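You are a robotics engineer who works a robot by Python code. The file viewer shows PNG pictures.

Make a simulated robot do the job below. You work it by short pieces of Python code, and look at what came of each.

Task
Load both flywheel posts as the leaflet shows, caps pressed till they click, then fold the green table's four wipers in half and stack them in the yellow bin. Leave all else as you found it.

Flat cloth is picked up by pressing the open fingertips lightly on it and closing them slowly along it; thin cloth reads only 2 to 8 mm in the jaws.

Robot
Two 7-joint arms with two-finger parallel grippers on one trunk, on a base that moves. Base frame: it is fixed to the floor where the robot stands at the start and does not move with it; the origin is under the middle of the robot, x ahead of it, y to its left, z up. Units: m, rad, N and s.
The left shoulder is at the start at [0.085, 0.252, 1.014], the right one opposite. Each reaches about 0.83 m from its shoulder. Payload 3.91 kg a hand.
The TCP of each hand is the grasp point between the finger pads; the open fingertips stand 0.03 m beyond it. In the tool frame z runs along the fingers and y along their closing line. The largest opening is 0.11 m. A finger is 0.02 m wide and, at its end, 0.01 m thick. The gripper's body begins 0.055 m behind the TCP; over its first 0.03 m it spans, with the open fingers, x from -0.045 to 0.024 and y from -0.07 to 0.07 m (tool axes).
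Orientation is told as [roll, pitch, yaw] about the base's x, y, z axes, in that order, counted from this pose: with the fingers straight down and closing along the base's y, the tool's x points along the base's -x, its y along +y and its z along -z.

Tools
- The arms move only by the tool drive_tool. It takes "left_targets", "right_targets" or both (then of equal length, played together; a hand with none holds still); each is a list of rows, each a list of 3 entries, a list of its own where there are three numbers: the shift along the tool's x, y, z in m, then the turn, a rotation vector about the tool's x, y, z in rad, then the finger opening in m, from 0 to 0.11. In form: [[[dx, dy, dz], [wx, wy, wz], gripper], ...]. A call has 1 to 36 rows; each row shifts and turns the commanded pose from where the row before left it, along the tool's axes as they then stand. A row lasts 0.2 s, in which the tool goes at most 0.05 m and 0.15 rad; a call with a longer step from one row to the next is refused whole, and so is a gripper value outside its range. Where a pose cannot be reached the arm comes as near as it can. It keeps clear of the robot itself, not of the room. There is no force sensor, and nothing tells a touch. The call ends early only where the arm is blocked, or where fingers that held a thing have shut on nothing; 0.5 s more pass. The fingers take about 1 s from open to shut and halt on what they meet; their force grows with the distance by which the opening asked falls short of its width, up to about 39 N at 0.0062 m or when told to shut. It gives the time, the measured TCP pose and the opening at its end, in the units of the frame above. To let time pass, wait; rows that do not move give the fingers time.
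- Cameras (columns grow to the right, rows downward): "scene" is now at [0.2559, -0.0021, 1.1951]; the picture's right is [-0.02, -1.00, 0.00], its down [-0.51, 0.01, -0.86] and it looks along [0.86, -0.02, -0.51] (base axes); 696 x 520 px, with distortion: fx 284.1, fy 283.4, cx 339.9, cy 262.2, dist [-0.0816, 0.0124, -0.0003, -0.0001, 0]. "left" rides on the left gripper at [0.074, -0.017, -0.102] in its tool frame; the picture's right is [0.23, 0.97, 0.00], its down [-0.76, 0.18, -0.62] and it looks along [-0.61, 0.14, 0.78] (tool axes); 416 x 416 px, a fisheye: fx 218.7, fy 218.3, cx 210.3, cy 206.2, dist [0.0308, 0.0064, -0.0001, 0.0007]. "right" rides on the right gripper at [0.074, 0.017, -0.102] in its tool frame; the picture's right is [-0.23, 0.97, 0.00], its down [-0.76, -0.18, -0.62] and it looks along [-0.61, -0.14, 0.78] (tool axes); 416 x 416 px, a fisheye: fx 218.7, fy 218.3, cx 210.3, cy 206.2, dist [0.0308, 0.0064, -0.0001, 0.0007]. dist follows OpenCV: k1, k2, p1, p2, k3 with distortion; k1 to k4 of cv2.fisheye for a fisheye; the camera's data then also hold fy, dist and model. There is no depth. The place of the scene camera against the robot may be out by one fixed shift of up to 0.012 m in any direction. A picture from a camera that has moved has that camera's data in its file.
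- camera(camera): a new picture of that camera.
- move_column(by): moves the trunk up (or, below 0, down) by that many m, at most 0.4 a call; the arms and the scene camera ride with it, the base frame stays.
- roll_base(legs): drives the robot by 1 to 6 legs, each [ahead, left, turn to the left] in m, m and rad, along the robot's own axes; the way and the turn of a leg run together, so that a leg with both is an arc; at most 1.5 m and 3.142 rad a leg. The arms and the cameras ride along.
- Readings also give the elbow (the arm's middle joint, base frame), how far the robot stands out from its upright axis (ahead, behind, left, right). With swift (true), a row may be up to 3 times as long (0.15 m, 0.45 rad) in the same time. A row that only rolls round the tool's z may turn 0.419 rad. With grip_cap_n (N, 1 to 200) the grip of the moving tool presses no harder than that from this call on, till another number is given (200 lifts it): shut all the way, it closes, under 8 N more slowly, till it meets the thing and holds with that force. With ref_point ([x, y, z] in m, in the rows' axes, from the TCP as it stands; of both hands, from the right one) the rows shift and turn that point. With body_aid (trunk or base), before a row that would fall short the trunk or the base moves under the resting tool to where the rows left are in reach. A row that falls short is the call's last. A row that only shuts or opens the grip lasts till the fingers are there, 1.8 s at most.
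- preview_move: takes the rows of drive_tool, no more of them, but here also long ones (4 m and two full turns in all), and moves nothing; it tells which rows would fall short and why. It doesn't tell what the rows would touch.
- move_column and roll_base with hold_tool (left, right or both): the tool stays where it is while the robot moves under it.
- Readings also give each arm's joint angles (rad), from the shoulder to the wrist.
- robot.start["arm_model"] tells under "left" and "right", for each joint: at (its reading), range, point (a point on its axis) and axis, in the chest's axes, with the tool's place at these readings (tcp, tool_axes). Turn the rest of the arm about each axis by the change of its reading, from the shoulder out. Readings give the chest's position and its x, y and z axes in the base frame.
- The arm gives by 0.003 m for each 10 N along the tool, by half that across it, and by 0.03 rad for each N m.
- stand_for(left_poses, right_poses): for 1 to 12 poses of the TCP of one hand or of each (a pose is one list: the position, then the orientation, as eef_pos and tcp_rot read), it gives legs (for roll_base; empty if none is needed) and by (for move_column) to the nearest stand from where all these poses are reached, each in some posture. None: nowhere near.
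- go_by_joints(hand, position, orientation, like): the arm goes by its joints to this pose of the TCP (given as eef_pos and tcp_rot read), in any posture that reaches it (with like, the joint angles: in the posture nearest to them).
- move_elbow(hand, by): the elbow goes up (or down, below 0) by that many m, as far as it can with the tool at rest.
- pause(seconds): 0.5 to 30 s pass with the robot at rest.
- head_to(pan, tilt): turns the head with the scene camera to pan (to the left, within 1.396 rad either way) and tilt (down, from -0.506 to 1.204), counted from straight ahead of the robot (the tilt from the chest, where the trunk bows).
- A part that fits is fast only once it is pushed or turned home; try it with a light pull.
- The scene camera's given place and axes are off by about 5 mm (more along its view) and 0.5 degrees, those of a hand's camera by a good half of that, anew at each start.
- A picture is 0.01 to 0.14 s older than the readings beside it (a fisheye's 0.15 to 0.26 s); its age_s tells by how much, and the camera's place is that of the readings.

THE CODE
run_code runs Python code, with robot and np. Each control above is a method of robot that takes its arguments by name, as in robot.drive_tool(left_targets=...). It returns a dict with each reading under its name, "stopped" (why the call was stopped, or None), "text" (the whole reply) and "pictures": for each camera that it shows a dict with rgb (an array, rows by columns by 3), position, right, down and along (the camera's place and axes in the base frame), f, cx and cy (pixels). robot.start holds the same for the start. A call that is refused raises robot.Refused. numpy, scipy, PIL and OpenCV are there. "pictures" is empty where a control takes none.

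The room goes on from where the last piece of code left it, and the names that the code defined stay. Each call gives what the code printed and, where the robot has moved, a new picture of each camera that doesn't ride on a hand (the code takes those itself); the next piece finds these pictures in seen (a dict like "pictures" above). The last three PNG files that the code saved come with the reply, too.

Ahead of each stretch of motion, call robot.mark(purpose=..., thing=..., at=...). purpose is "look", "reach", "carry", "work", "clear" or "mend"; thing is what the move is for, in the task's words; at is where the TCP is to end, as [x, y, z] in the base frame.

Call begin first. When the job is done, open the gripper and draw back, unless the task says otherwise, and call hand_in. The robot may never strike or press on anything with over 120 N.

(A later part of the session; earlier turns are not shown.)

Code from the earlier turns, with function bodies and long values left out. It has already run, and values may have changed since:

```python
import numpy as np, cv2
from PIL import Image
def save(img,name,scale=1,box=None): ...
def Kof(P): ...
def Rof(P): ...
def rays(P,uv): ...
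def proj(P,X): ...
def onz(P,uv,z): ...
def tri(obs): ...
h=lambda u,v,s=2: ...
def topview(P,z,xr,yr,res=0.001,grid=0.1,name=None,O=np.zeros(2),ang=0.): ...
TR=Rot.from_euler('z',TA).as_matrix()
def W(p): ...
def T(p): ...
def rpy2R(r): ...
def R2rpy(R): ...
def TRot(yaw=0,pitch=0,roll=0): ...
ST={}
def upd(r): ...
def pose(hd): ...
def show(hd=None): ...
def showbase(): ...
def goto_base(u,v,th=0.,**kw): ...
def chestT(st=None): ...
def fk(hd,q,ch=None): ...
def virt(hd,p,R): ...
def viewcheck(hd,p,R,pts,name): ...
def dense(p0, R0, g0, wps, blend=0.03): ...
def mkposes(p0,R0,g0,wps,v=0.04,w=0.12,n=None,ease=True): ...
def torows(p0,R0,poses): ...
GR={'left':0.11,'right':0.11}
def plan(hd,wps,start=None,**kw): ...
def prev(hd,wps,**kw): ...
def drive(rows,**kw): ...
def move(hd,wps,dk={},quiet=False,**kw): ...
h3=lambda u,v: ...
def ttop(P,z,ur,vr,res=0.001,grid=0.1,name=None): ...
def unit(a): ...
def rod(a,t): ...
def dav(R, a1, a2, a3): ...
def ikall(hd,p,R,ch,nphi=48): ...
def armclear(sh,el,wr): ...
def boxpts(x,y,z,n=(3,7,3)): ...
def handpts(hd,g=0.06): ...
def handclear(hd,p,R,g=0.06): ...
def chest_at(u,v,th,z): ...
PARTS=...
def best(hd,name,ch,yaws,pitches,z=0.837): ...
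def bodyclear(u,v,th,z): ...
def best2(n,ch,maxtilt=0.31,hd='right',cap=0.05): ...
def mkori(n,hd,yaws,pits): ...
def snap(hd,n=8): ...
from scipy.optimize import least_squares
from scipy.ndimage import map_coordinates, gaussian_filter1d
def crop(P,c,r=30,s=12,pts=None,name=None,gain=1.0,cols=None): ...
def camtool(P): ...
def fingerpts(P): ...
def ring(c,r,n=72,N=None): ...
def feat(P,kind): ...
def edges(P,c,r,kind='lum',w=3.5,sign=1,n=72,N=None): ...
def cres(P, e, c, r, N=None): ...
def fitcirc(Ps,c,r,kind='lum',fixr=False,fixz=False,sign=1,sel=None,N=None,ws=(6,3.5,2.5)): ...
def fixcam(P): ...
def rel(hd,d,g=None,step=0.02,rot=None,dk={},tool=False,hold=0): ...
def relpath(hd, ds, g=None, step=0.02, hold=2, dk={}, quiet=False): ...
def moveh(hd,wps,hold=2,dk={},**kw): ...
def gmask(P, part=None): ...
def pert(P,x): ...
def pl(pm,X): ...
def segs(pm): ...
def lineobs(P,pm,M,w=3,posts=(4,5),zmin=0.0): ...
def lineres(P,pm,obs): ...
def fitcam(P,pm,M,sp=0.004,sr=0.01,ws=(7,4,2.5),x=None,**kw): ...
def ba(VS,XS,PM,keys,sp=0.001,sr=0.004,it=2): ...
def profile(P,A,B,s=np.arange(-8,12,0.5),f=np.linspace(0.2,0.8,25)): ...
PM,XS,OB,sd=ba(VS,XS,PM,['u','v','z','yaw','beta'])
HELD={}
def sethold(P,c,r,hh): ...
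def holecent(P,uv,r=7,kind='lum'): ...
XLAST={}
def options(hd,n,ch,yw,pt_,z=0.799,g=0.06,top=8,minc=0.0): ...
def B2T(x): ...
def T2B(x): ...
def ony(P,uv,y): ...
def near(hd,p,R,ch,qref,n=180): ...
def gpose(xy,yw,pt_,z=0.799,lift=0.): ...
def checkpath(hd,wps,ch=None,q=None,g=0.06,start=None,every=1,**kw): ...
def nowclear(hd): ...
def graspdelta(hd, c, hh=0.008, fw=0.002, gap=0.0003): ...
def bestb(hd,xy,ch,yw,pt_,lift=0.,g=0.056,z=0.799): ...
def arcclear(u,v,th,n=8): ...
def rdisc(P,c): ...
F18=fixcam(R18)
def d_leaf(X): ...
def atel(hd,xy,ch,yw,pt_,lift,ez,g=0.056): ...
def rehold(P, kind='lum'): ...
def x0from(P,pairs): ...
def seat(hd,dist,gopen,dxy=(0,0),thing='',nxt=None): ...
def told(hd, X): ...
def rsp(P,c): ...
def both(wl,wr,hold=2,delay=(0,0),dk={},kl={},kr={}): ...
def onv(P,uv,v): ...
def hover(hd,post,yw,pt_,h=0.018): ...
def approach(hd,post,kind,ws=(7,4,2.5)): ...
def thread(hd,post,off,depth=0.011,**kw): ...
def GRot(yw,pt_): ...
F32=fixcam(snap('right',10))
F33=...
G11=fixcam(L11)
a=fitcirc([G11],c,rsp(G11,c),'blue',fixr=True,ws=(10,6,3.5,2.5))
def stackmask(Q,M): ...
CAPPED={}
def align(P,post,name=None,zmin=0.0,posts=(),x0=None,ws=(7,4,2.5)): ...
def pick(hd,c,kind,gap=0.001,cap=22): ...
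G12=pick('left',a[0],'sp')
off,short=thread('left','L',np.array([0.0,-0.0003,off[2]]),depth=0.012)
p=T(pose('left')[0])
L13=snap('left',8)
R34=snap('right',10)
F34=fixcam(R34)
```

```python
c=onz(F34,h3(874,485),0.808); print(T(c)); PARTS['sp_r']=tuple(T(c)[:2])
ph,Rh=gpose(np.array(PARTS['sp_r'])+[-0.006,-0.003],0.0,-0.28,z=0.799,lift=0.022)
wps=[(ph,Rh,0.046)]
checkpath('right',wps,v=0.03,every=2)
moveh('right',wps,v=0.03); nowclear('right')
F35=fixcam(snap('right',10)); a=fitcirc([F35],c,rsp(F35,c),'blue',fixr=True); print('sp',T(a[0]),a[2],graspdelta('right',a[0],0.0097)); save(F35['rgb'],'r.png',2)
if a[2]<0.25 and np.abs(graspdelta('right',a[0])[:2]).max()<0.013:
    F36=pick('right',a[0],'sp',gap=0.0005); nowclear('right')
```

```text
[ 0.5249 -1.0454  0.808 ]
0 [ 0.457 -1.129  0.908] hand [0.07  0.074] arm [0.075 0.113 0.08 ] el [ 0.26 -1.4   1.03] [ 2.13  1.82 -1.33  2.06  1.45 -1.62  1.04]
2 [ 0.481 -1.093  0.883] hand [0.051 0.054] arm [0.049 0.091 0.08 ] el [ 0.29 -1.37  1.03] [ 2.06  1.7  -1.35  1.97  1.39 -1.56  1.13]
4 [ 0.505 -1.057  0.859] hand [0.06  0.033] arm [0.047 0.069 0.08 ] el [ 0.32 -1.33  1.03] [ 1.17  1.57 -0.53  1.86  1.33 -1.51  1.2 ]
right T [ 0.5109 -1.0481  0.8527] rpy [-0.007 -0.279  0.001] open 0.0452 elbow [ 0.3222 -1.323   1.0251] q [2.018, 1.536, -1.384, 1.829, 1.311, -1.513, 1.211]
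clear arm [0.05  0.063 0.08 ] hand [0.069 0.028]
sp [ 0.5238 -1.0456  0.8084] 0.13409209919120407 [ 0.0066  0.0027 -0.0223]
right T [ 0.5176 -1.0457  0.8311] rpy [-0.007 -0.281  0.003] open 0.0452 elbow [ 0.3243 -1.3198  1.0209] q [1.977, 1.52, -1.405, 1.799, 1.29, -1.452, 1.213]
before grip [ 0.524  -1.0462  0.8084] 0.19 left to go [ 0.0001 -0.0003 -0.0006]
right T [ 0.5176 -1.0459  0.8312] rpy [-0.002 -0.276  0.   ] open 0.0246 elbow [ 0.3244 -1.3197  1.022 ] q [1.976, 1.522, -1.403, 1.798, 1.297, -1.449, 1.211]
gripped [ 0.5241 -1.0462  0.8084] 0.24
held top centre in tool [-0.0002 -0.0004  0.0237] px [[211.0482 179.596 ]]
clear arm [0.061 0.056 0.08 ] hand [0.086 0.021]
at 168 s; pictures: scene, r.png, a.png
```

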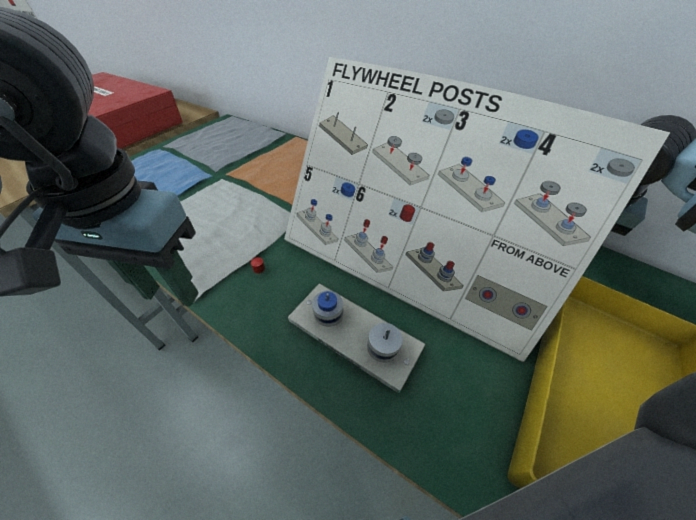

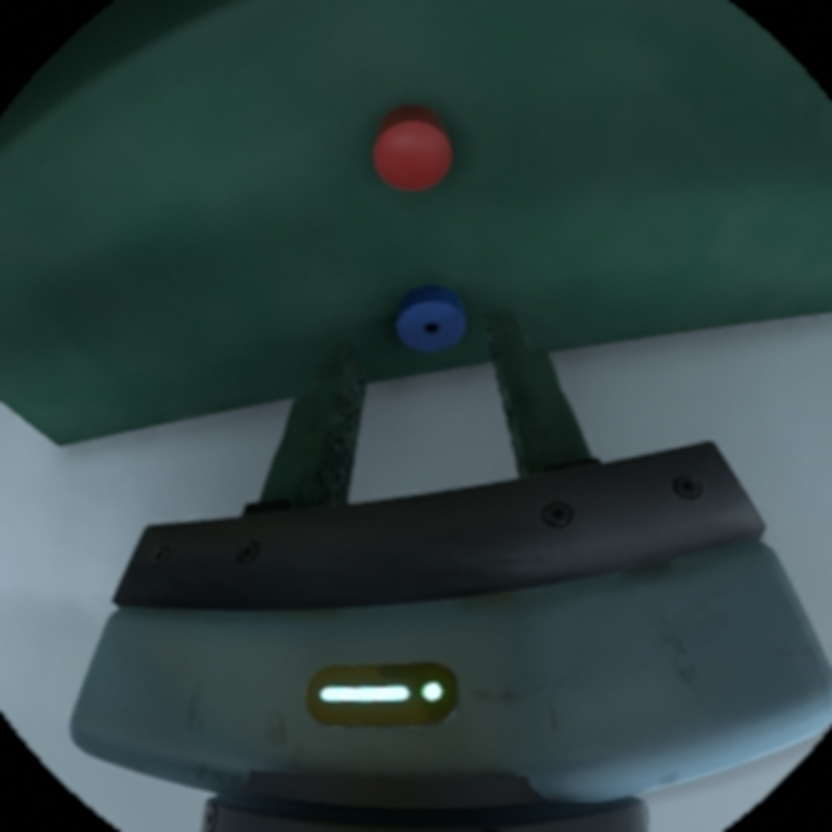

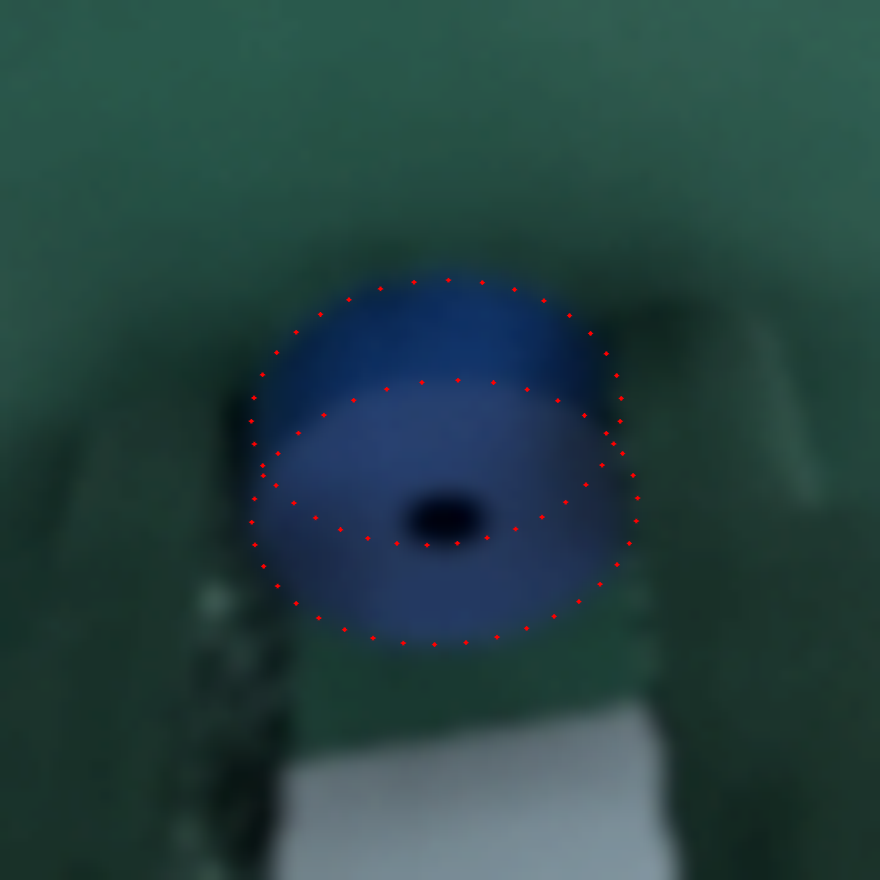

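```python
robot.mark(purpose='carry',thing='blue spacer to the right post',at=W([0.118,-0.855,0.87]).tolist())
wps=[(W([0.511,-1.052,0.853]),GRot(0,-0.28),0.0,0.02),(W([0.445,-1.135,0.918]),GRot(0.35,-0.28),0.0)]
moveh('right',wps,v=0.035,hold=0); nowclear('right')
r=goto_base(-0.33,-0.85,0.35); show('right')
ph,Rh=hover('right','R',0.2,-0.28); print(T(ph))
wps=[(W([0.16,-1.05,0.92]),GRot(0.05,-0.28),0.0),(ph,Rh,0.0)]
checkpath('right',wps,every=3); prev('right',wps)
```

```text
right T [ 0.4441 -1.1345  0.917 ] rpy [-0.002 -0.283  0.35 ] open 0.0246 elbow [ 0.2441 -1.4143  1.036 ] q [2.138, 1.895, -1.304, 2.112, 1.501, -1.567, 0.778]
clear arm [0.091 0.128 0.08 ] hand [0.071 0.073]
stopped None
base [-0.3273 -0.8496  0.    ] 0.356 chest [-0.2671 -0.8281  1.0366] [ 0.6652  0.4889 -0.5643] [-0.286, 0.229] [0.52, 0.32, 0.45, 0.64]
right T [ 0.1941 -1.2603  0.9167] rpy [ 0.    -0.283 -0.212] open 0.0246 elbow [-0.1252 -1.3901  1.0359] q [2.138, 1.897, -1.304, 2.112, 1.501, -1.566, 0.777]
[ 0.1178 -0.8554  0.9095]
0 [ 0.191 -1.242  0.917] hand [0.174 0.335] arm [0.254 0.383 0.08 ] el [-0.12 -1.39  1.04] [ 2.12  1.88 -1.28  2.15  1.51 -1.57  0.82]
3 [ 0.173 -1.131  0.919] hand [0.104 0.362] arm [0.208 0.402 0.08 ] el [-0.05 -1.37  1.04] [ 2.11  1.68 -1.23  2.35  1.53 -1.63  1.07]
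6 [ 0.154 -1.02   0.918] hand [0.079 0.38 ] arm [0.199 0.418 0.08 ] el [ 0.04 -1.32  1.05] [ 2.39  1.35 -1.5   2.44  1.54 -1.66  1.36]
9 [ 0.13  -0.91   0.912] hand [0.091 0.399] arm [0.176 0.388 0.08 ] el [ 0.12 -1.22  1.07] [ 2.35  0.95 -1.5   2.4   1.53 -1.66  1.64]
every row is in reach
at 172 s; pictures: scene
```

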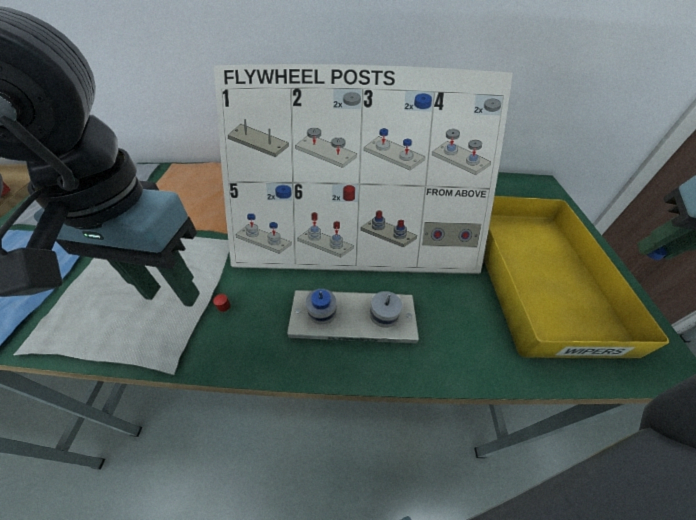

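```python
moveh('right',wps)
P=snap('right',12); print(holecent(P,HELD['right']['px'],kind='blue')-HELD['right']['px']); off,Q=align(P,'R','b.png',x0=XLAST['right'],ws=(3,2,1.6))
crop(Q,proj(Q,segs(PM)[4][1])[0]+[0,-10],30,12,proj(Q,np.r_[pl(PM,[[0,-0.045,z] for z in(0.028,0.04,0.048,0.052)]),ring(pl(PM,[0,-0.045,0.028])[0],0.021,24)]),'c.png',gain=1.4);
```

```text
right T [ 0.1169 -0.8546  0.9088] rpy [ 0.004 -0.281  0.197] open 0.0246 elbow [ 0.1541 -1.1576  1.0479] q [2.238, 0.747, -1.398, 2.337, 1.478, -1.738, 1.723]
[ 0.1398 -0.2635]
x [-0.0054  0.0039 -0.0041 -0.0055 -0.03    0.0266] n [40, 14, 16, 20, 0, 0] res 0.110 | tip-bottom mm [  1.7   -0.69 -15.92] up [-0.031  0.006  0.999]
at 175 s; pictures: scene, b.png, c.png
```

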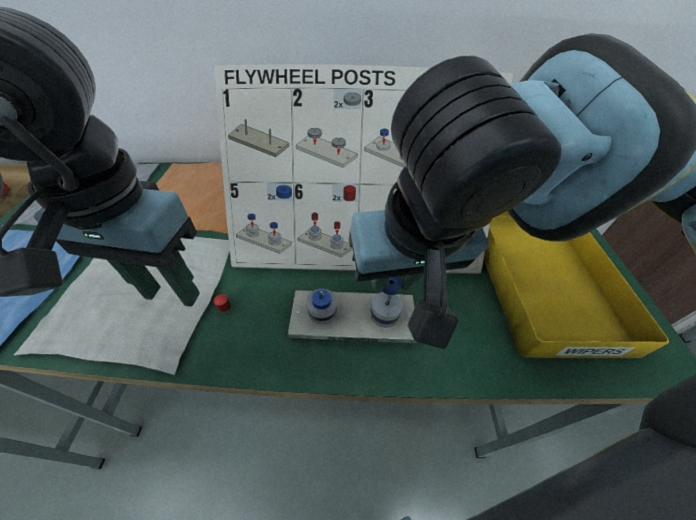

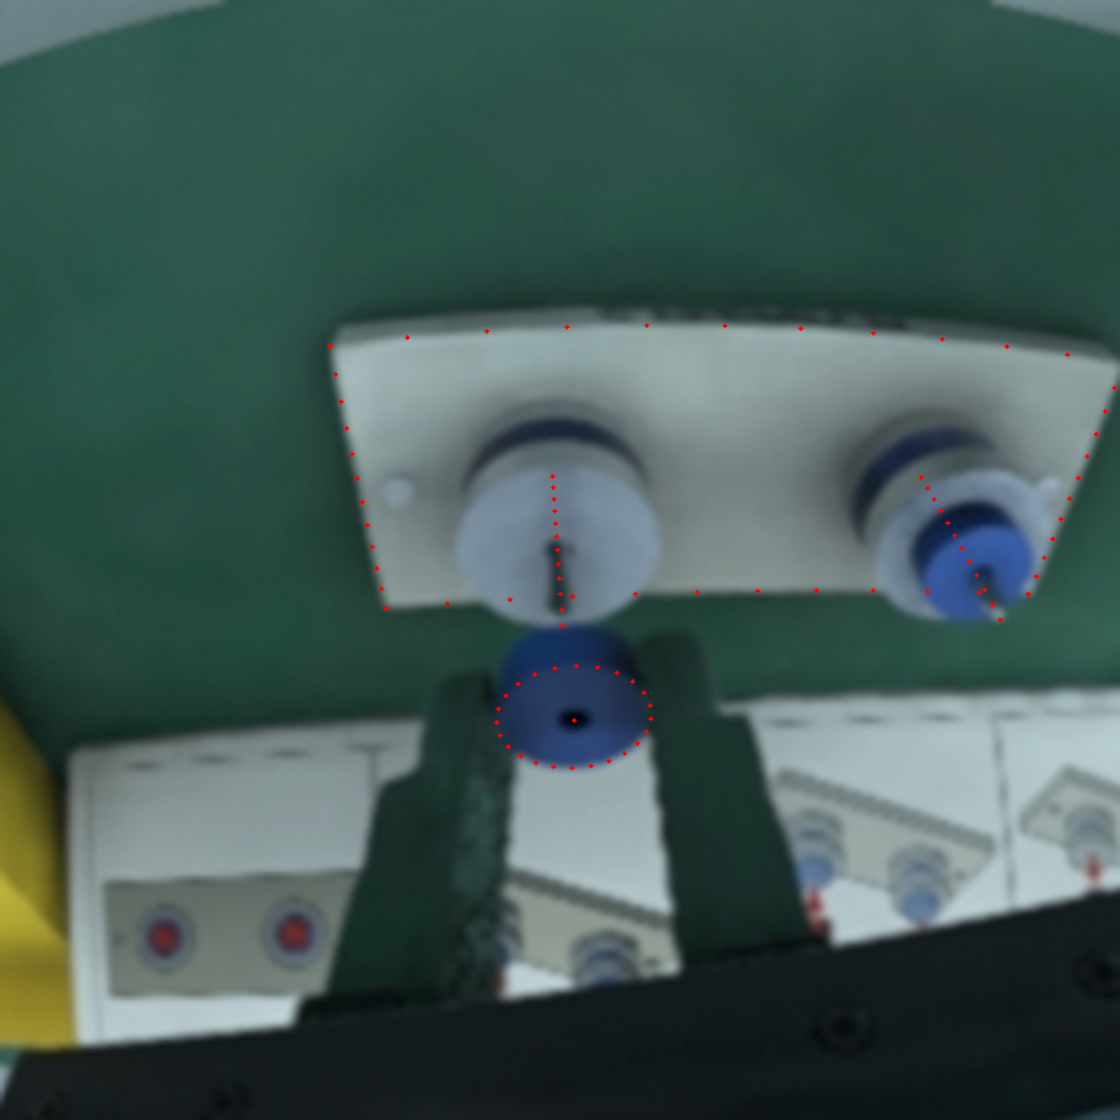

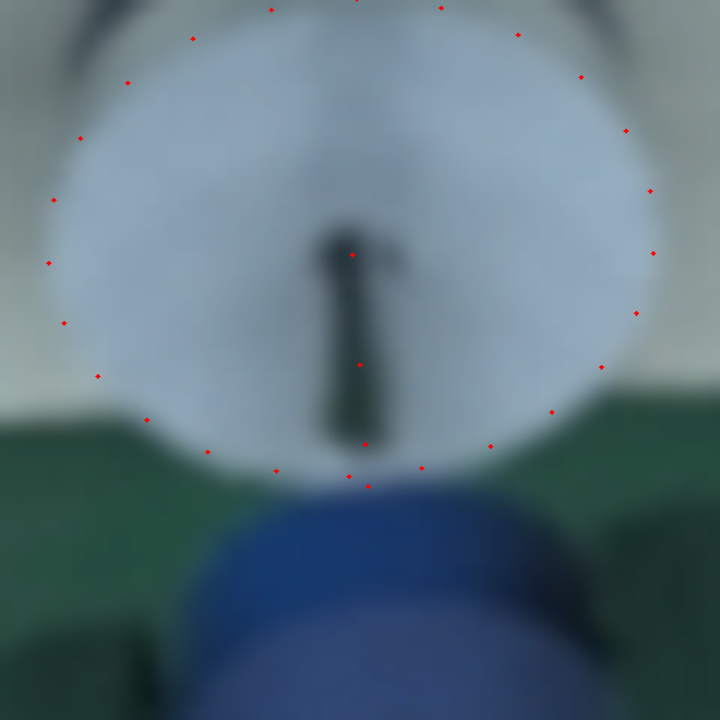

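```python
relpath('right',[[off[0],off[1],off[2]+0.003,0.012]])
P=snap('right',12); off,Q=align(P,'R','b.png',x0=XLAST['right'],ws=(2.5,1.8,1.6))
if np.abs(off[:2]).max()<0.0012: off,short=thread('right','R',off*[0.7,0.7,1],depth=0.012)
```

```text
right T [ 0.1186 -0.8558  0.8964] rpy [ 0.004 -0.281  0.197] open 0.0246 elbow [ 0.1532 -1.1607  1.041 ] q [2.21, 0.756, -1.415, 2.344, 1.44, -1.726, 1.719]
x [-0.0044  0.0042 -0.0033 -0.0036 -0.0277  0.0277] n [40, 11, 12, 20, 0, 0] res 0.101 | tip-bottom mm [-0.88  0.12 -4.18] up [-0.029  0.004  1.   ]
right T [ 0.1173 -0.8564  0.8801] rpy [ 0.    -0.277  0.197] open 0.0246 elbow [ 0.1532 -1.1605  1.031 ] q [2.176, 0.756, -1.44, 2.351, 1.395, -1.712, 1.726]
x [-0.0038  0.0044 -0.0006 -0.0004 -0.0258  0.0293] n [40, 11, 8, 20, 0, 0] res 0.113 | tip-bottom mm [0.02 0.29 9.54] up [-0.025  0.005  1.   ]
short mm -0.1
at 177 s; pictures: scene, b.png, a.png
```

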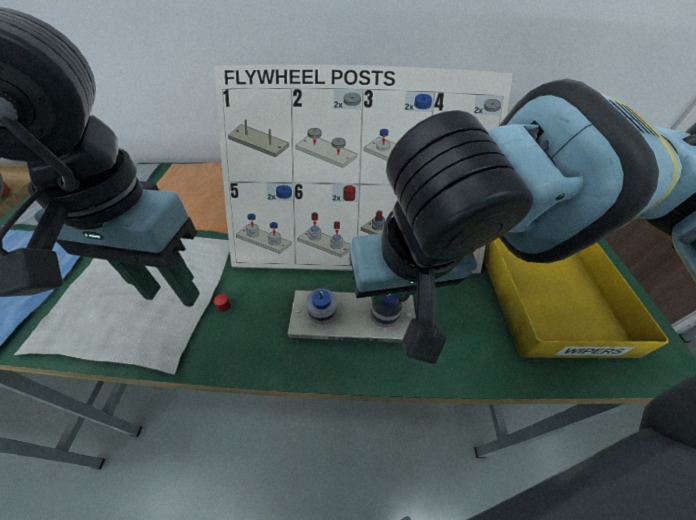

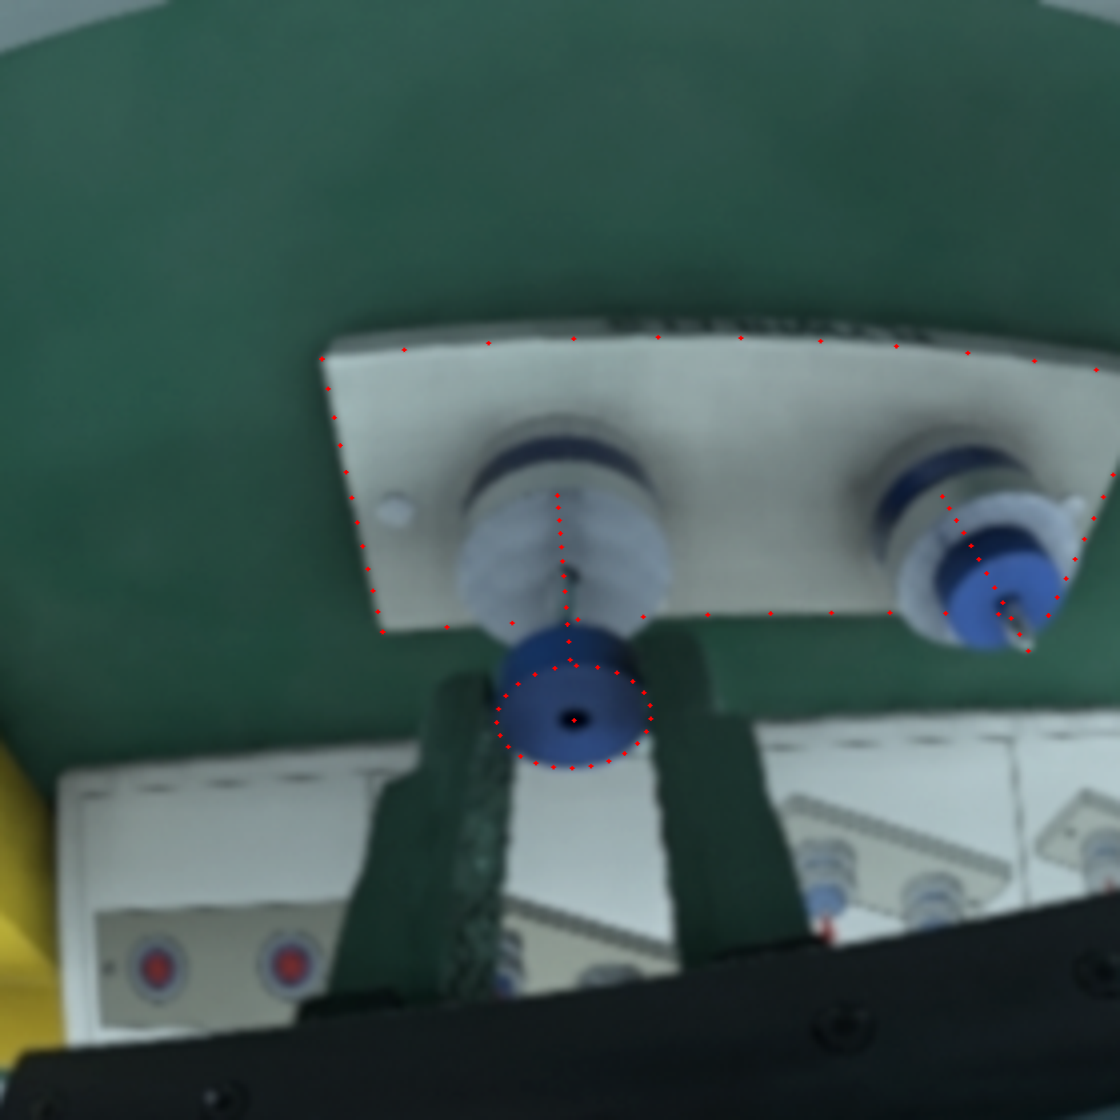

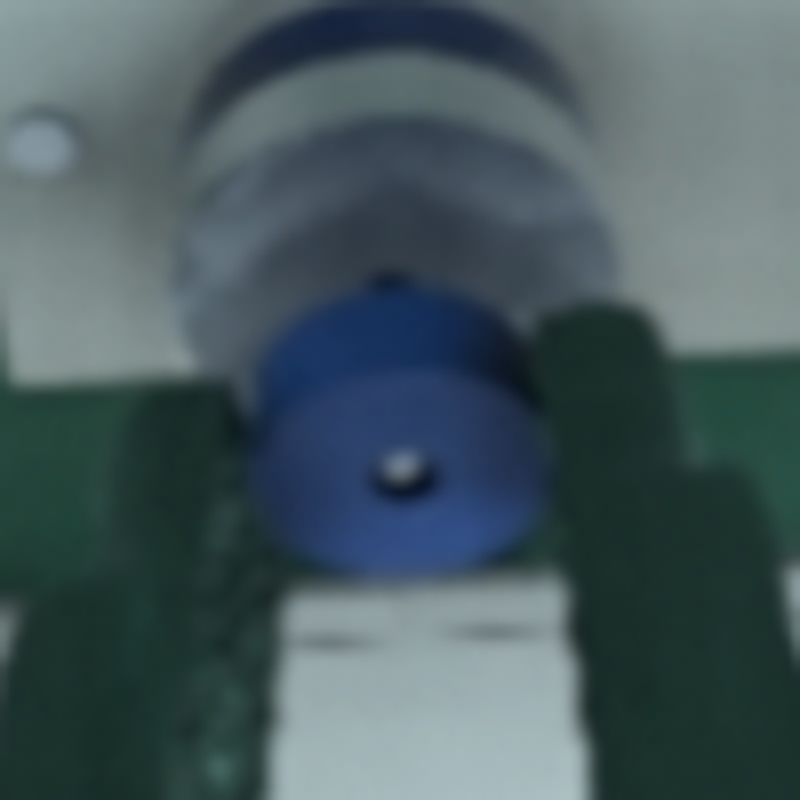

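```python
seat('right',0.0105,0.044,(0,0.0002),'blue spacer on the right post')
p=T(pose('right')[0])
capT=(0.128,-0.613)
robot.mark(purpose='reach',thing='red cap at the front',at=W([*capT,0.835]).tolist())
wr=[(W([p[0]-0.003,p[1],0.905]),None,0.044,0.03),(W([0.135,-0.92,0.922]),GRot(0.2,-0.2),0.044),(W([0.16,-1.05,0.925]),GRot(0.25,-0.1),0.042),(W([0.185,-1.26,0.92]),GRot(0.3,0),0.04)]
wl=[(W([*capT,0.88]),TRot(-0.1),0.04,0.025)]
both(wl,wr,delay=(6,0))
L14=snap('left',10); G14=fixcam(L14); save(L14['rgb'],'l.png',2)
def capout(P,b,r,hh,n=120):
    uv=proj(P,np.r_[ring(b,r,n),ring(b+[0,0,hh],r,n)]).astype(np.float32); return cv2.convexHull(uv)[:,0].astype(float)
def capedges(P,b,r,hh,w=4):
    H=capout(P,b,r,hh); H=np.r_[H,H[:1]]; s=np.r_[0,np.cumsum(np.linalg.norm(np.diff(H,axis=0),axis=1))]; t=np.linspace(0,s[-1],64,endpoint=False)
    uv=np.c_[np.interp(t,s,H[:,0]),np.interp(t,s,H[:,1])]; tg=np.roll(uv,-1,0)-np.roll(uv,1,0); nr=np.c_[tg[:,1],-tg[:,0]]; nr/=np.linalg.norm(nr,axis=1)[:,None]; nr*=np.sign(((uv-uv.mean(0))*nr).sum(1))[:,None]
    F=feat(P,'redc'); ss=np.arange(-w,w+.01,0.1); X=uv[:,None]+nr[:,None]*ss[None,:,None]
    pr=map_coordinates(F,[X[...,1],X[...,0]],order=3,mode='nearest'); g=-gaussian_filter1d(pr,5,axis=1,order=1,mode='nearest')*10
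    k=g.argmax(1); ok=(k>2)&(k<len(ss)-3)&(g.max(1)>4); return (uv+nr*ss[k][:,None])[ok]
def capres(P,e,b,r,hh):
    H=capout(P,b,r,hh).astype(np.float32); return np.array([-cv2.pointPolygonTest(H,(float(x),float(y)),True) for x,y in e])
def fitcap(P,b,r=0.010,hh=0.02,free='xyrh',ws=(7,4,2.5),M=None):
    x=np.r_[b,r,hh]; idx=['xyzrh'.index(k) for k in free]
    for w in ws:
        e=capedges(P,x[:3],x[3],x[4],w)
        if M is not None: e=e[~M[np.round(e[:,1]).astype(int),np.round(e[:,0]).astype(int)]]
        def f(y): z=x.copy(); z[idx]=y; return capres(P,e,z[:3],z[3],z[4])
        o=least_squares(f,x[idx],loss='soft_l1',f_scale=0.3,x_scale=1e-3,diff_step=None,jac=lambda y:np.array([(f(y+1e-4*np.eye(len(y))[i])-f(y-1e-4*np.eye(len(y))[i]))/2e-4 for i in range(len(y))]).T); x[idx]=o.x
    return x[:3],x[3],x[4],np.median(np.abs(o.fun)),len(e)
ims=[]
for nm,P,b in(('F35',F35,[0.453,-1.038,0.7987]),('F32',F32,[0.453,-1.037,0.7975]),('F33',F33,[0.453,-1.037,0.7972]),('F18',F18,[0.454,-1.038,0.801]),('G11',G11,[0.128,-0.613,0.7975]),('G12',G12,[0.128,-0.613,0.7974]),('G14',G14,[0.128,-0.613,0.7975])):
    o=fitcap(P,W(b)); print(nm,T(o[0]),np.round(o[1:4],4),o[4]); ims.append(crop(P,proj(P,o[0]+[0,0,0.01])[0],30,6,np.r_[proj(P,ring(o[0],o[1],20)),proj(P,ring(o[0]+[0,0,o[2]],o[1],20))],gain=1.4,cols=[(255,255,0)]*40))
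Image.fromarray(np.vstack([np.hstack(ims[:4]),np.hstack(ims[3:])])).save('a.png')
```

```text
right T [ 0.1176 -0.856   0.8699] rpy [ 0.    -0.279  0.195] open 0.0242 elbow [ 0.1534 -1.1606  1.025 ] q [2.155, 0.757, -1.456, 2.356, 1.36, -1.702, 1.73]
left T [ 0.128  -0.6126  0.8799] rpy [-0.005  0.004 -0.103] open 0.041 elbow [-0.0747 -0.3822  1.0329] q [2.183, 0.387, -1.454, 1.686, -1.539, 1.688, -2.299]
right T [ 0.184  -1.2606  0.92  ] rpy [-0.002  0.005  0.297] open 0.0413 elbow [-0.087  -1.3833  1.0319] q [2.183, 1.78, -1.319, 1.939, 1.665, -1.822, 0.227]
F35 [ 0.4541 -1.0365  0.7987] [0.01   0.0174 0.1874] 64
F32 [ 0.453  -1.0358  0.7975] [0.0097 0.018  0.1021] 64
F33 [ 0.4529 -1.0356  0.7972] [0.0097 0.018  0.1102] 64
F18 [ 0.455  -1.0369  0.801 ] [0.0097 0.0184 0.1947] 64
G11 [ 0.1256 -0.6122  0.7975] [0.0098 0.018  0.1033] 64
G12 [ 0.1243 -0.6146  0.7974] [0.0076 0.0154 0.429 ] 64
G14 [ 0.1261 -0.6119  0.7975] [0.01   0.0185 0.1024] 64
at 182 s; pictures: scene, l.png, a.png
```

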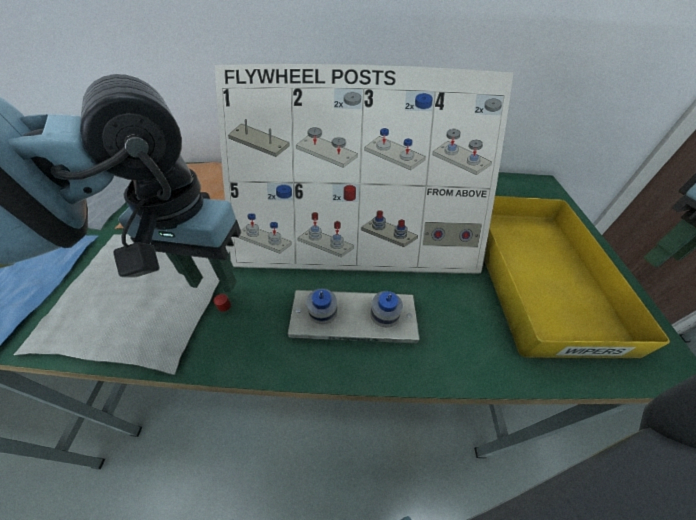

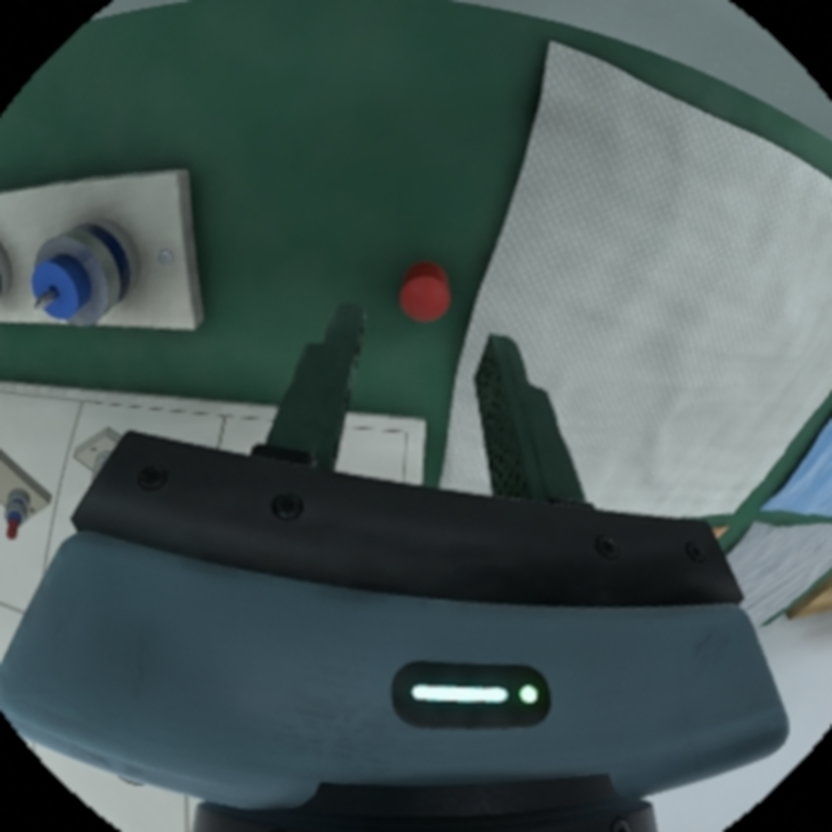

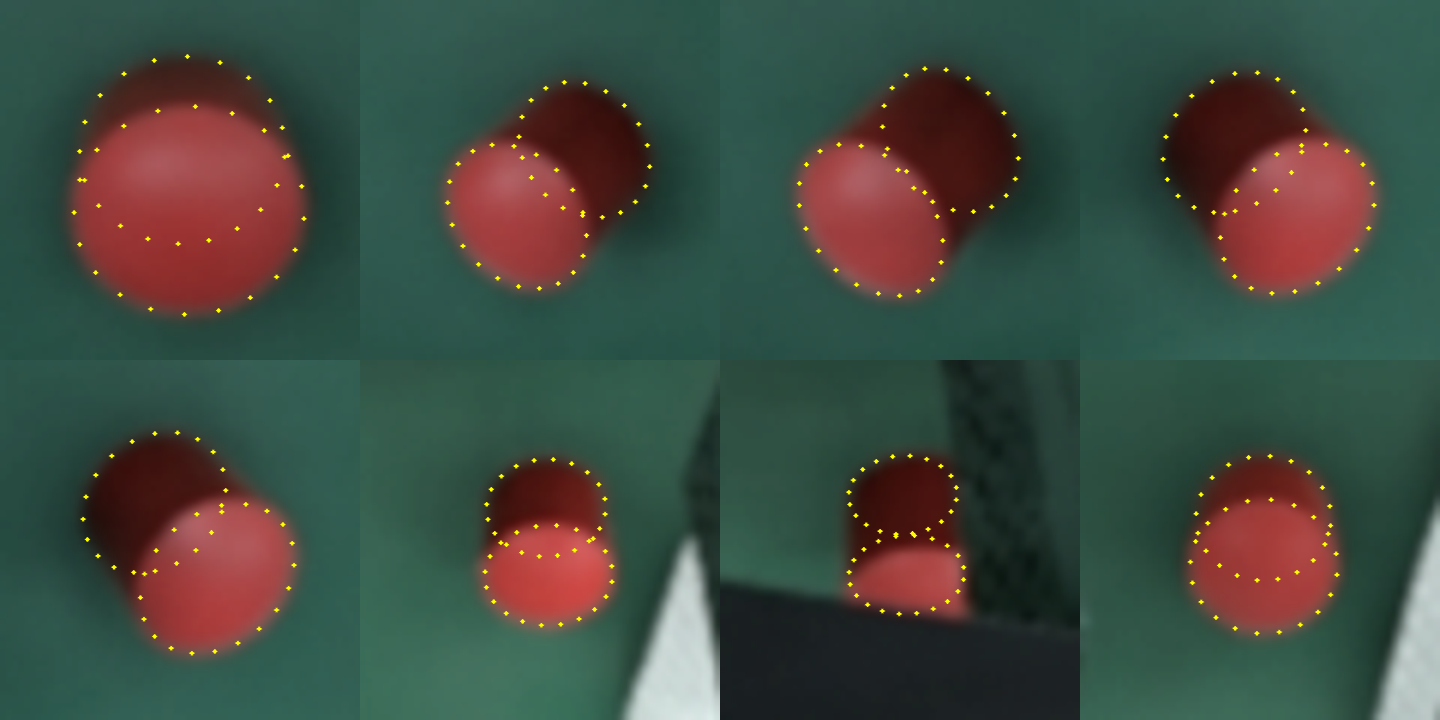

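```python
def pickcap(hd,b,zt):
    # b: base centre; zt: table height in this arm's readings
    p,R=pose(hd); d=(b+[0,0,0.004]-(p+R[:,2]*0.03))@TR
    relpath(hd,[[d[0],d[1],d[2]+0.018,0.018],[0,0,-0.018,0.009]],g=0.034,hold=2)
    F=fixcam(snap(hd,10)); o=fitcap(F,b,0.0099,0.018,'xyrh',M=gmask(F)); print('before',T(o[0]),np.round(o[1:4],4),o[4])
    o2=fitcap(F,o[0],0.0099,0.018,'xyz',M=gmask(F)); print('by size',T(o2[0]),np.round(o2[3],3))
    p,R=pose(hd); e=(o[0]+[0,0,0.004]-(p+R[:,2]*0.03))@TR; print('left to go',e)
    im1=crop(F,(211,178),36,8,np.r_[proj(F,ring(o[0],o[1],20)),proj(F,ring(o[0]+[0,0,o[2]],o[1],20))],gain=1.4,cols=[(255,255,0)]*40)
    if not(o[3]<0.35) or np.abs(e).max()>0.005: Image.fromarray(im1).save('a.png'); print('NOT GRIPPED'); return None
    e[2]=0; rows=([[(R.T@TR@e).tolist(),[0,0,0],GR[hd]]] if np.linalg.norm(e)>0.002 else [])+[[[0,0,0],[0,0,0],0.0]]
    drive({hd:rows},grip_cap_n=36); show(hd)
    G=fixcam(snap(hd,12)); p,R=pose(hd); b2=o[0]-R[:,1]*((o[0]-p)@R[:,1])
    o3=fitcap(G,b2,o[1],o[2],'xy',M=None,ws=(4,2.5,2)); print('gripped',T(o3[0]),np.round(o3[3],3),o3[4])
    sethold(G,o3[0]+[0,0,0.018],0.010,0.018); HELD[hd]['fit']=(o[1],o[2])
    im2=crop(G,(211,178),36,8,np.r_[proj(G,ring(o3[0],o3[1],20)),proj(G,ring(o3[0]+[0,0,o3[2]],o3[1],20))],gain=1.4,cols=[(255,255,0)]*40)
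    Image.fromarray(np.hstack([im1,im2])).save('a.png'); return G
o=fitcap(G14,W([0.126,-0.612,0.7975]),0.0099,0.018,'xy')
G15=pickcap('left',o[0],0.7975)
```

```text
left T [ 0.1266 -0.6125  0.8314] rpy [ 0.004  0.005 -0.103] open 0.0328 elbow [-0.0755 -0.3809  1.0081] q [2.11, 0.393, -1.504, 1.7, -1.62, 1.627, -2.297]
before [ 0.1263 -0.6123  0.7975] [0.0098 0.0188 0.1099] 58
by size [ 0.1262 -0.6123  0.7982] 0.17
left to go [-0.0002  0.      0.0001]
left T [ 0.1267 -0.6124  0.8316] rpy [ 0.004  0.005 -0.103] open 0.0187 elbow [-0.0755 -0.3809  1.0081] q [2.11, 0.393, -1.504, 1.7, -1.62, 1.627, -2.297]
gripped [ 0.1264 -0.6118  0.7975] 0.282 64
held top centre in tool [0.0002 0.0005 0.0161] px [[211.6255 181.3993]]
at 184 s; pictures: scene, a.png
```

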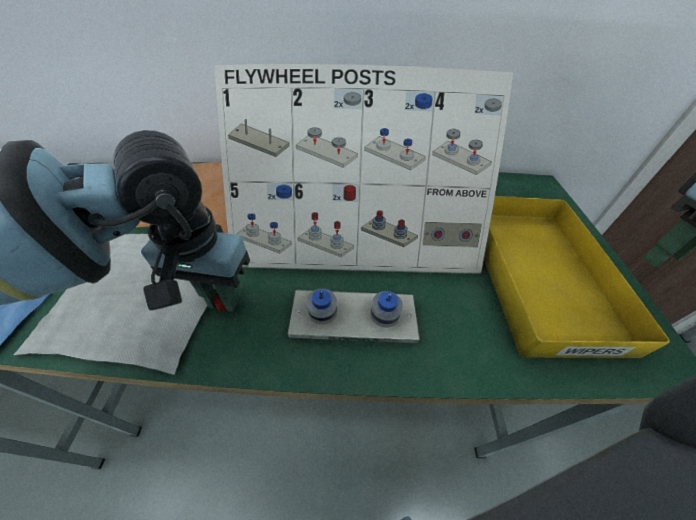

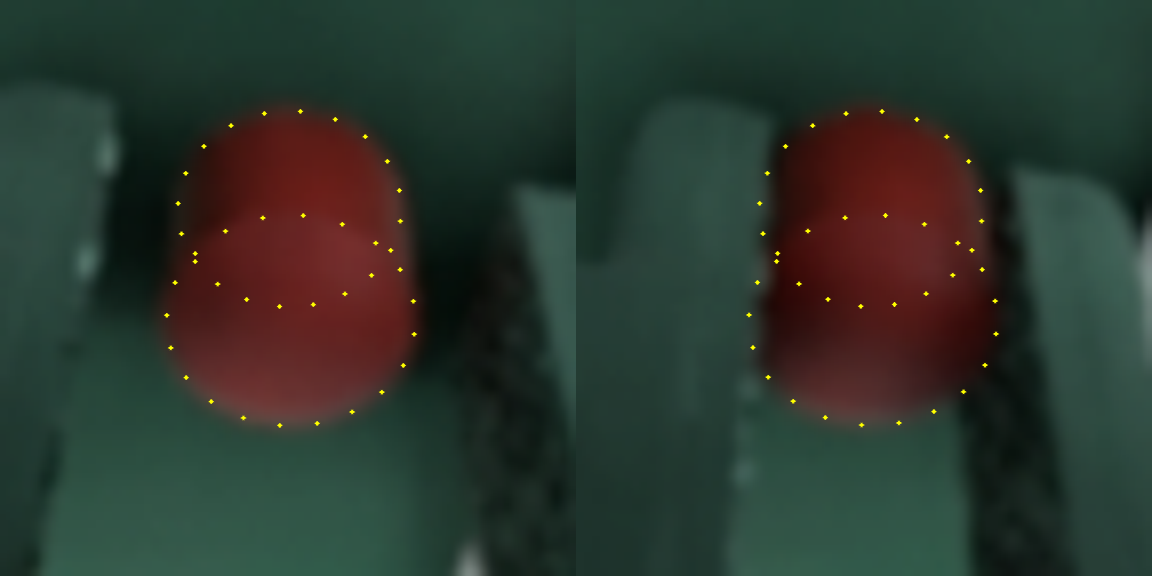

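```python
def approachcap(hd,post):
    P=snap(hd,12); off,Q=align(P,post,'b.png',x0=XLAST[hd],ws=(4,2.5,1.8))
    if np.abs(off[:2]).max()>0.012 or off[2]>-0.006: print('CHECK'); return None
    relpath(hd,[[off[0],off[1],off[2]+0.003,0.012]])
    P=snap(hd,12); off,Q=align(P,post,'b.png',x0=XLAST[hd],ws=(3,2,1.8)); return off
ph,Rh=hover('left','L',-0.15,0.0); print(T(ph)); p=T(pose('left')[0])
robot.mark(purpose='carry',thing='red cap to the left post',at=(ph-[0,0,0.02]).tolist())
moveh('left',[(W([p[0],p[1]-0.008,0.872]),None,0.0,0.03),(W([0.122,-0.70,0.911]),None,0.0),(ph,Rh,0.0)])
off=approachcap('left','L')
```

```text
[ 0.1197 -0.7646  0.9111]
left T [ 0.1196 -0.764   0.9125] rpy [-0.005 -0.005 -0.144] open 0.0187 elbow [-0.0206 -0.4912  1.0561] q [2.251, 0.021, -1.429, 1.559, -1.492, 1.707, -2.091]
x [ 0.0015  0.0052 -0.0008  0.0015 -0.0034  0.0136] n [40, 20, 10, 20, 0, 0] res 0.154 | tip-bottom mm [ -1.05   0.49 -18.67] up [-0.012  0.01   1.   ]
left T [ 0.1186 -0.7638  0.8961] rpy [-0.007 -0.004 -0.144] open 0.0187 elbow [-0.0202 -0.4894  1.0468] q [2.225, 0.026, -1.449, 1.574, -1.515, 1.686, -2.086]
x [-0.0004  0.005  -0.0003  0.0072 -0.011   0.0126] n [40, 20, 9, 14, 0, 0] res 0.109 | tip-bottom mm [ 0.66 -0.41 -3.49] up [-0.02   0.008  1.   ]
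at 187 s; pictures: scene, b.png
```

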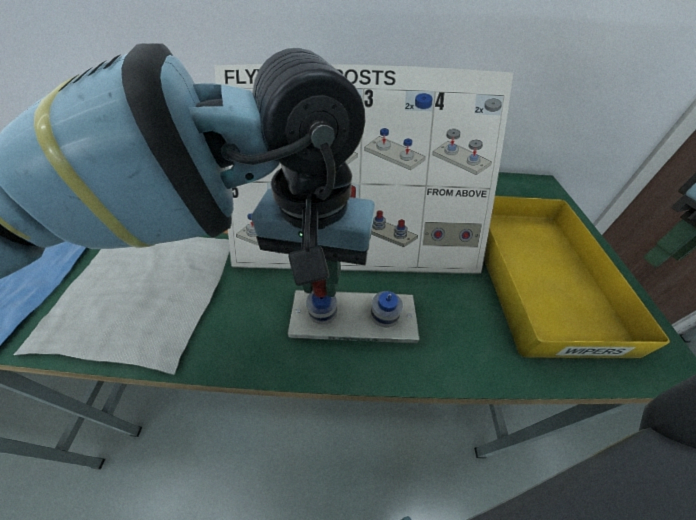

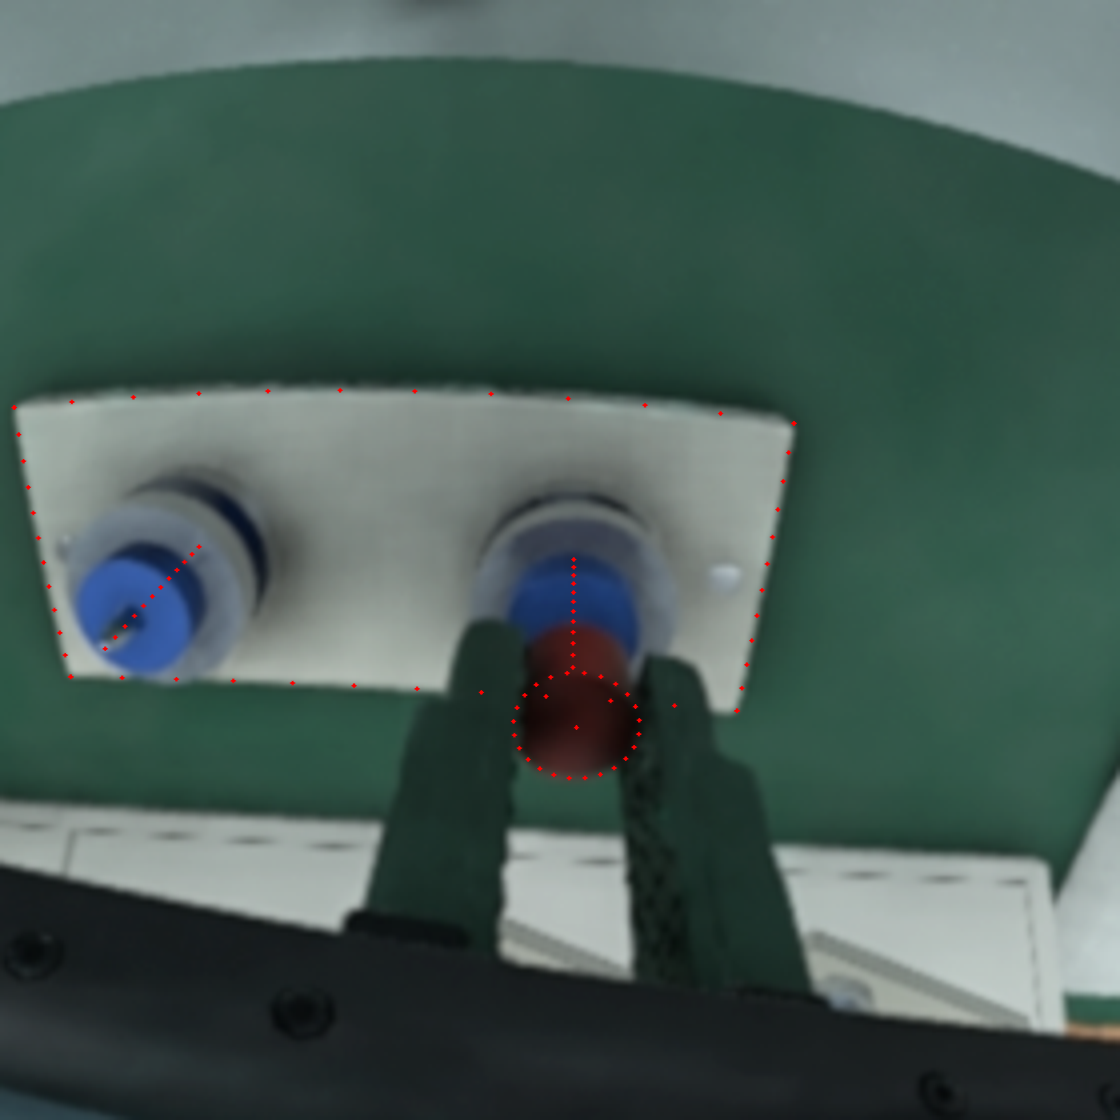

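```python
def capstate(hd,post,name='a.png'):
    P=snap(hd,12); o,Q=align(P,post,x0=XLAST[hd],ws=(3,2,1.8)); H=HELD[hd]; c=Q['position']+Rof(Q)@H['hc']; r_,h_=H['fit']
    f=fitcap(Q,c-[0,0,0.018],r_,h_,'xy',ws=(5,2.5,2)); print('cap shift in grip mm (as sideways)',np.round((f[0]-(c-[0,0,0.018]))@TR*1000,2),round(f[3],2))
    crop(Q,(211,170),44,10,np.r_[proj(Q,ring(c,0.01,20)),proj(Q,ring(c-[0,0,0.018],0.01,20))],name,gain=1.6,cols=[(255,255,0)]*40); return o,Q
robot.mark(purpose='work',thing='press the red cap onto the left post',at=(pose('left')[0]-[0,0,0.018]).tolist())
zc=pose('left')[0][2]; ztip=zc+off[2]
relpath('left',[[0.0005,-0.0003,-0.0025,0.005],[0,0,ztip-0.007-zc+0.0025,0.004]]); zc=ztip-0.007
print('commanded',zc,'short mm',round((pose('left')[0][2]-zc)*1000,1)); o,Q=capstate('left','L')
```

```text
left T [ 0.1194 -0.7637  0.8858] rpy [-0.005 -0.004 -0.144] open 0.0187 elbow [-0.0199 -0.4892  1.0408] q [2.21, 0.028, -1.463, 1.578, -1.531, 1.672, -2.087]
commanded 0.8856104697729758 short mm 0.2
x [-0.0013  0.0048 -0.0012  0.0049 -0.0159  0.0144] n [40, 19, 9, 10, 0, 0] res 0.074 | tip-bottom mm [ 0.19 -0.26  7.45] up [-0.024  0.01   1.   ]
cap shift in grip mm (as sideways) [ 0.03 -0.17  0.  ] 0.44
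at 188 s; pictures: scene, a.png
```

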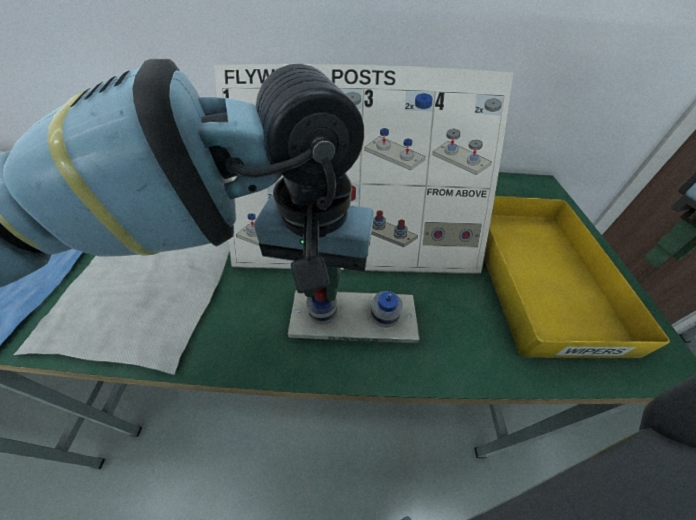

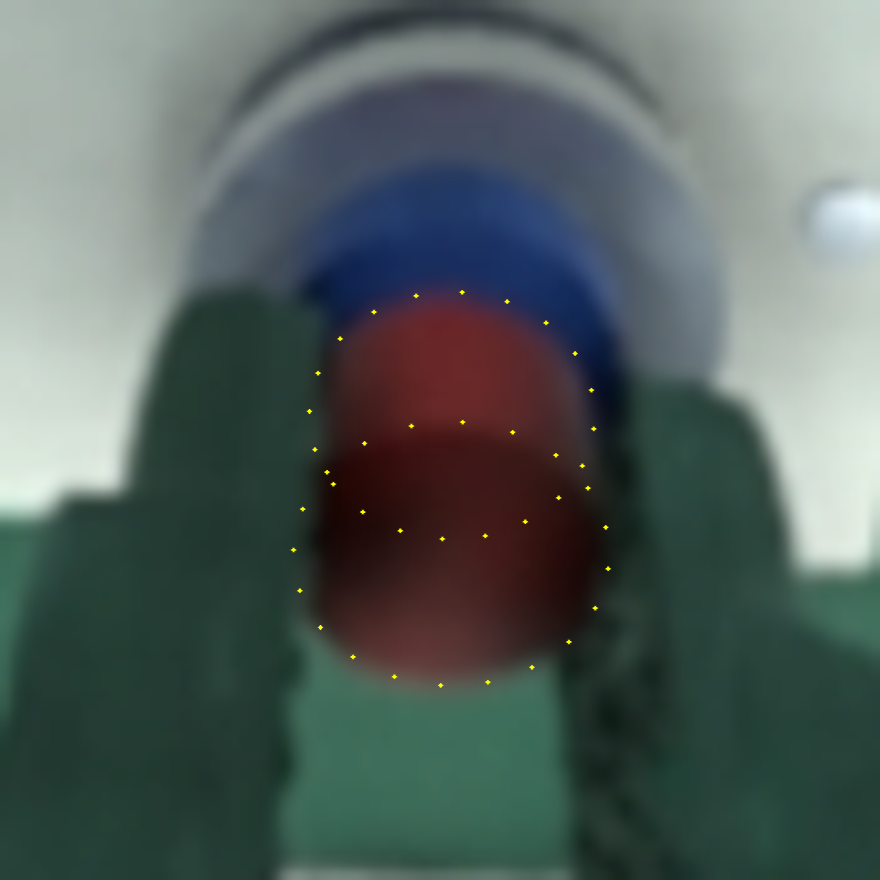

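```python
def press(hd,post,ztip,zc,steps,maxshort=0.0155):
    for s in steps:
        relpath(hd,[[0,0,-s,0.003]],hold=1,quiet=True); zc-=s; p=pose(hd)[0]
        P=snap(hd,4); F=fixcam(P); H=HELD[hd]; c=F['position']+Rof(F)@H['hc']; f=fitcap(F,c-[0,0,0.018],*H['fit'],'z',ws=(6,2.5,2))
        print('cmd depth %.1f  real depth %.1f  short %.1f  slip %.1f'%((ztip-zc)*1e3,(ztip-p[2])*1e3,(p[2]-zc)*1e3,(f[0][2]-c[2]+0.018)*1e3),T(p)[:2],R2rpy(TR.T@pose(hd)[1]),ST[hd+'_opening'])
        if p[2]-zc>maxshort: break
    return zc
zc=press('left','L',ztip,zc,[0.005,0.004,0.004]); o,Q=capstate('left','L')
```

```text
cmd depth 12.0  real depth 9.0  short 3.0  slip -0.2 [ 0.1194 -0.7637] [-0.005 -0.005 -0.144] 0.0187
cmd depth 16.0  real depth 9.2  short 6.8  slip -0.3 [ 0.1194 -0.7638] [-0.005 -0.007 -0.144] 0.0187
cmd depth 20.0  real depth 9.3  short 10.7  slip -0.1 [ 0.1193 -0.7641] [-0.007 -0.011 -0.144] 0.0187
x [-0.0006  0.0037 -0.0007  0.0109 -0.0117  0.0145] n [40, 19, 9, 11, 0, 0] res 0.112 | tip-bottom mm [0.08 0.57 9.6 ] up [-0.029  0.006  1.   ]
cap shift in grip mm (as sideways) [ 0.13 -0.07  0.  ] 0.35
at 190 s; pictures: scene, a.png
```

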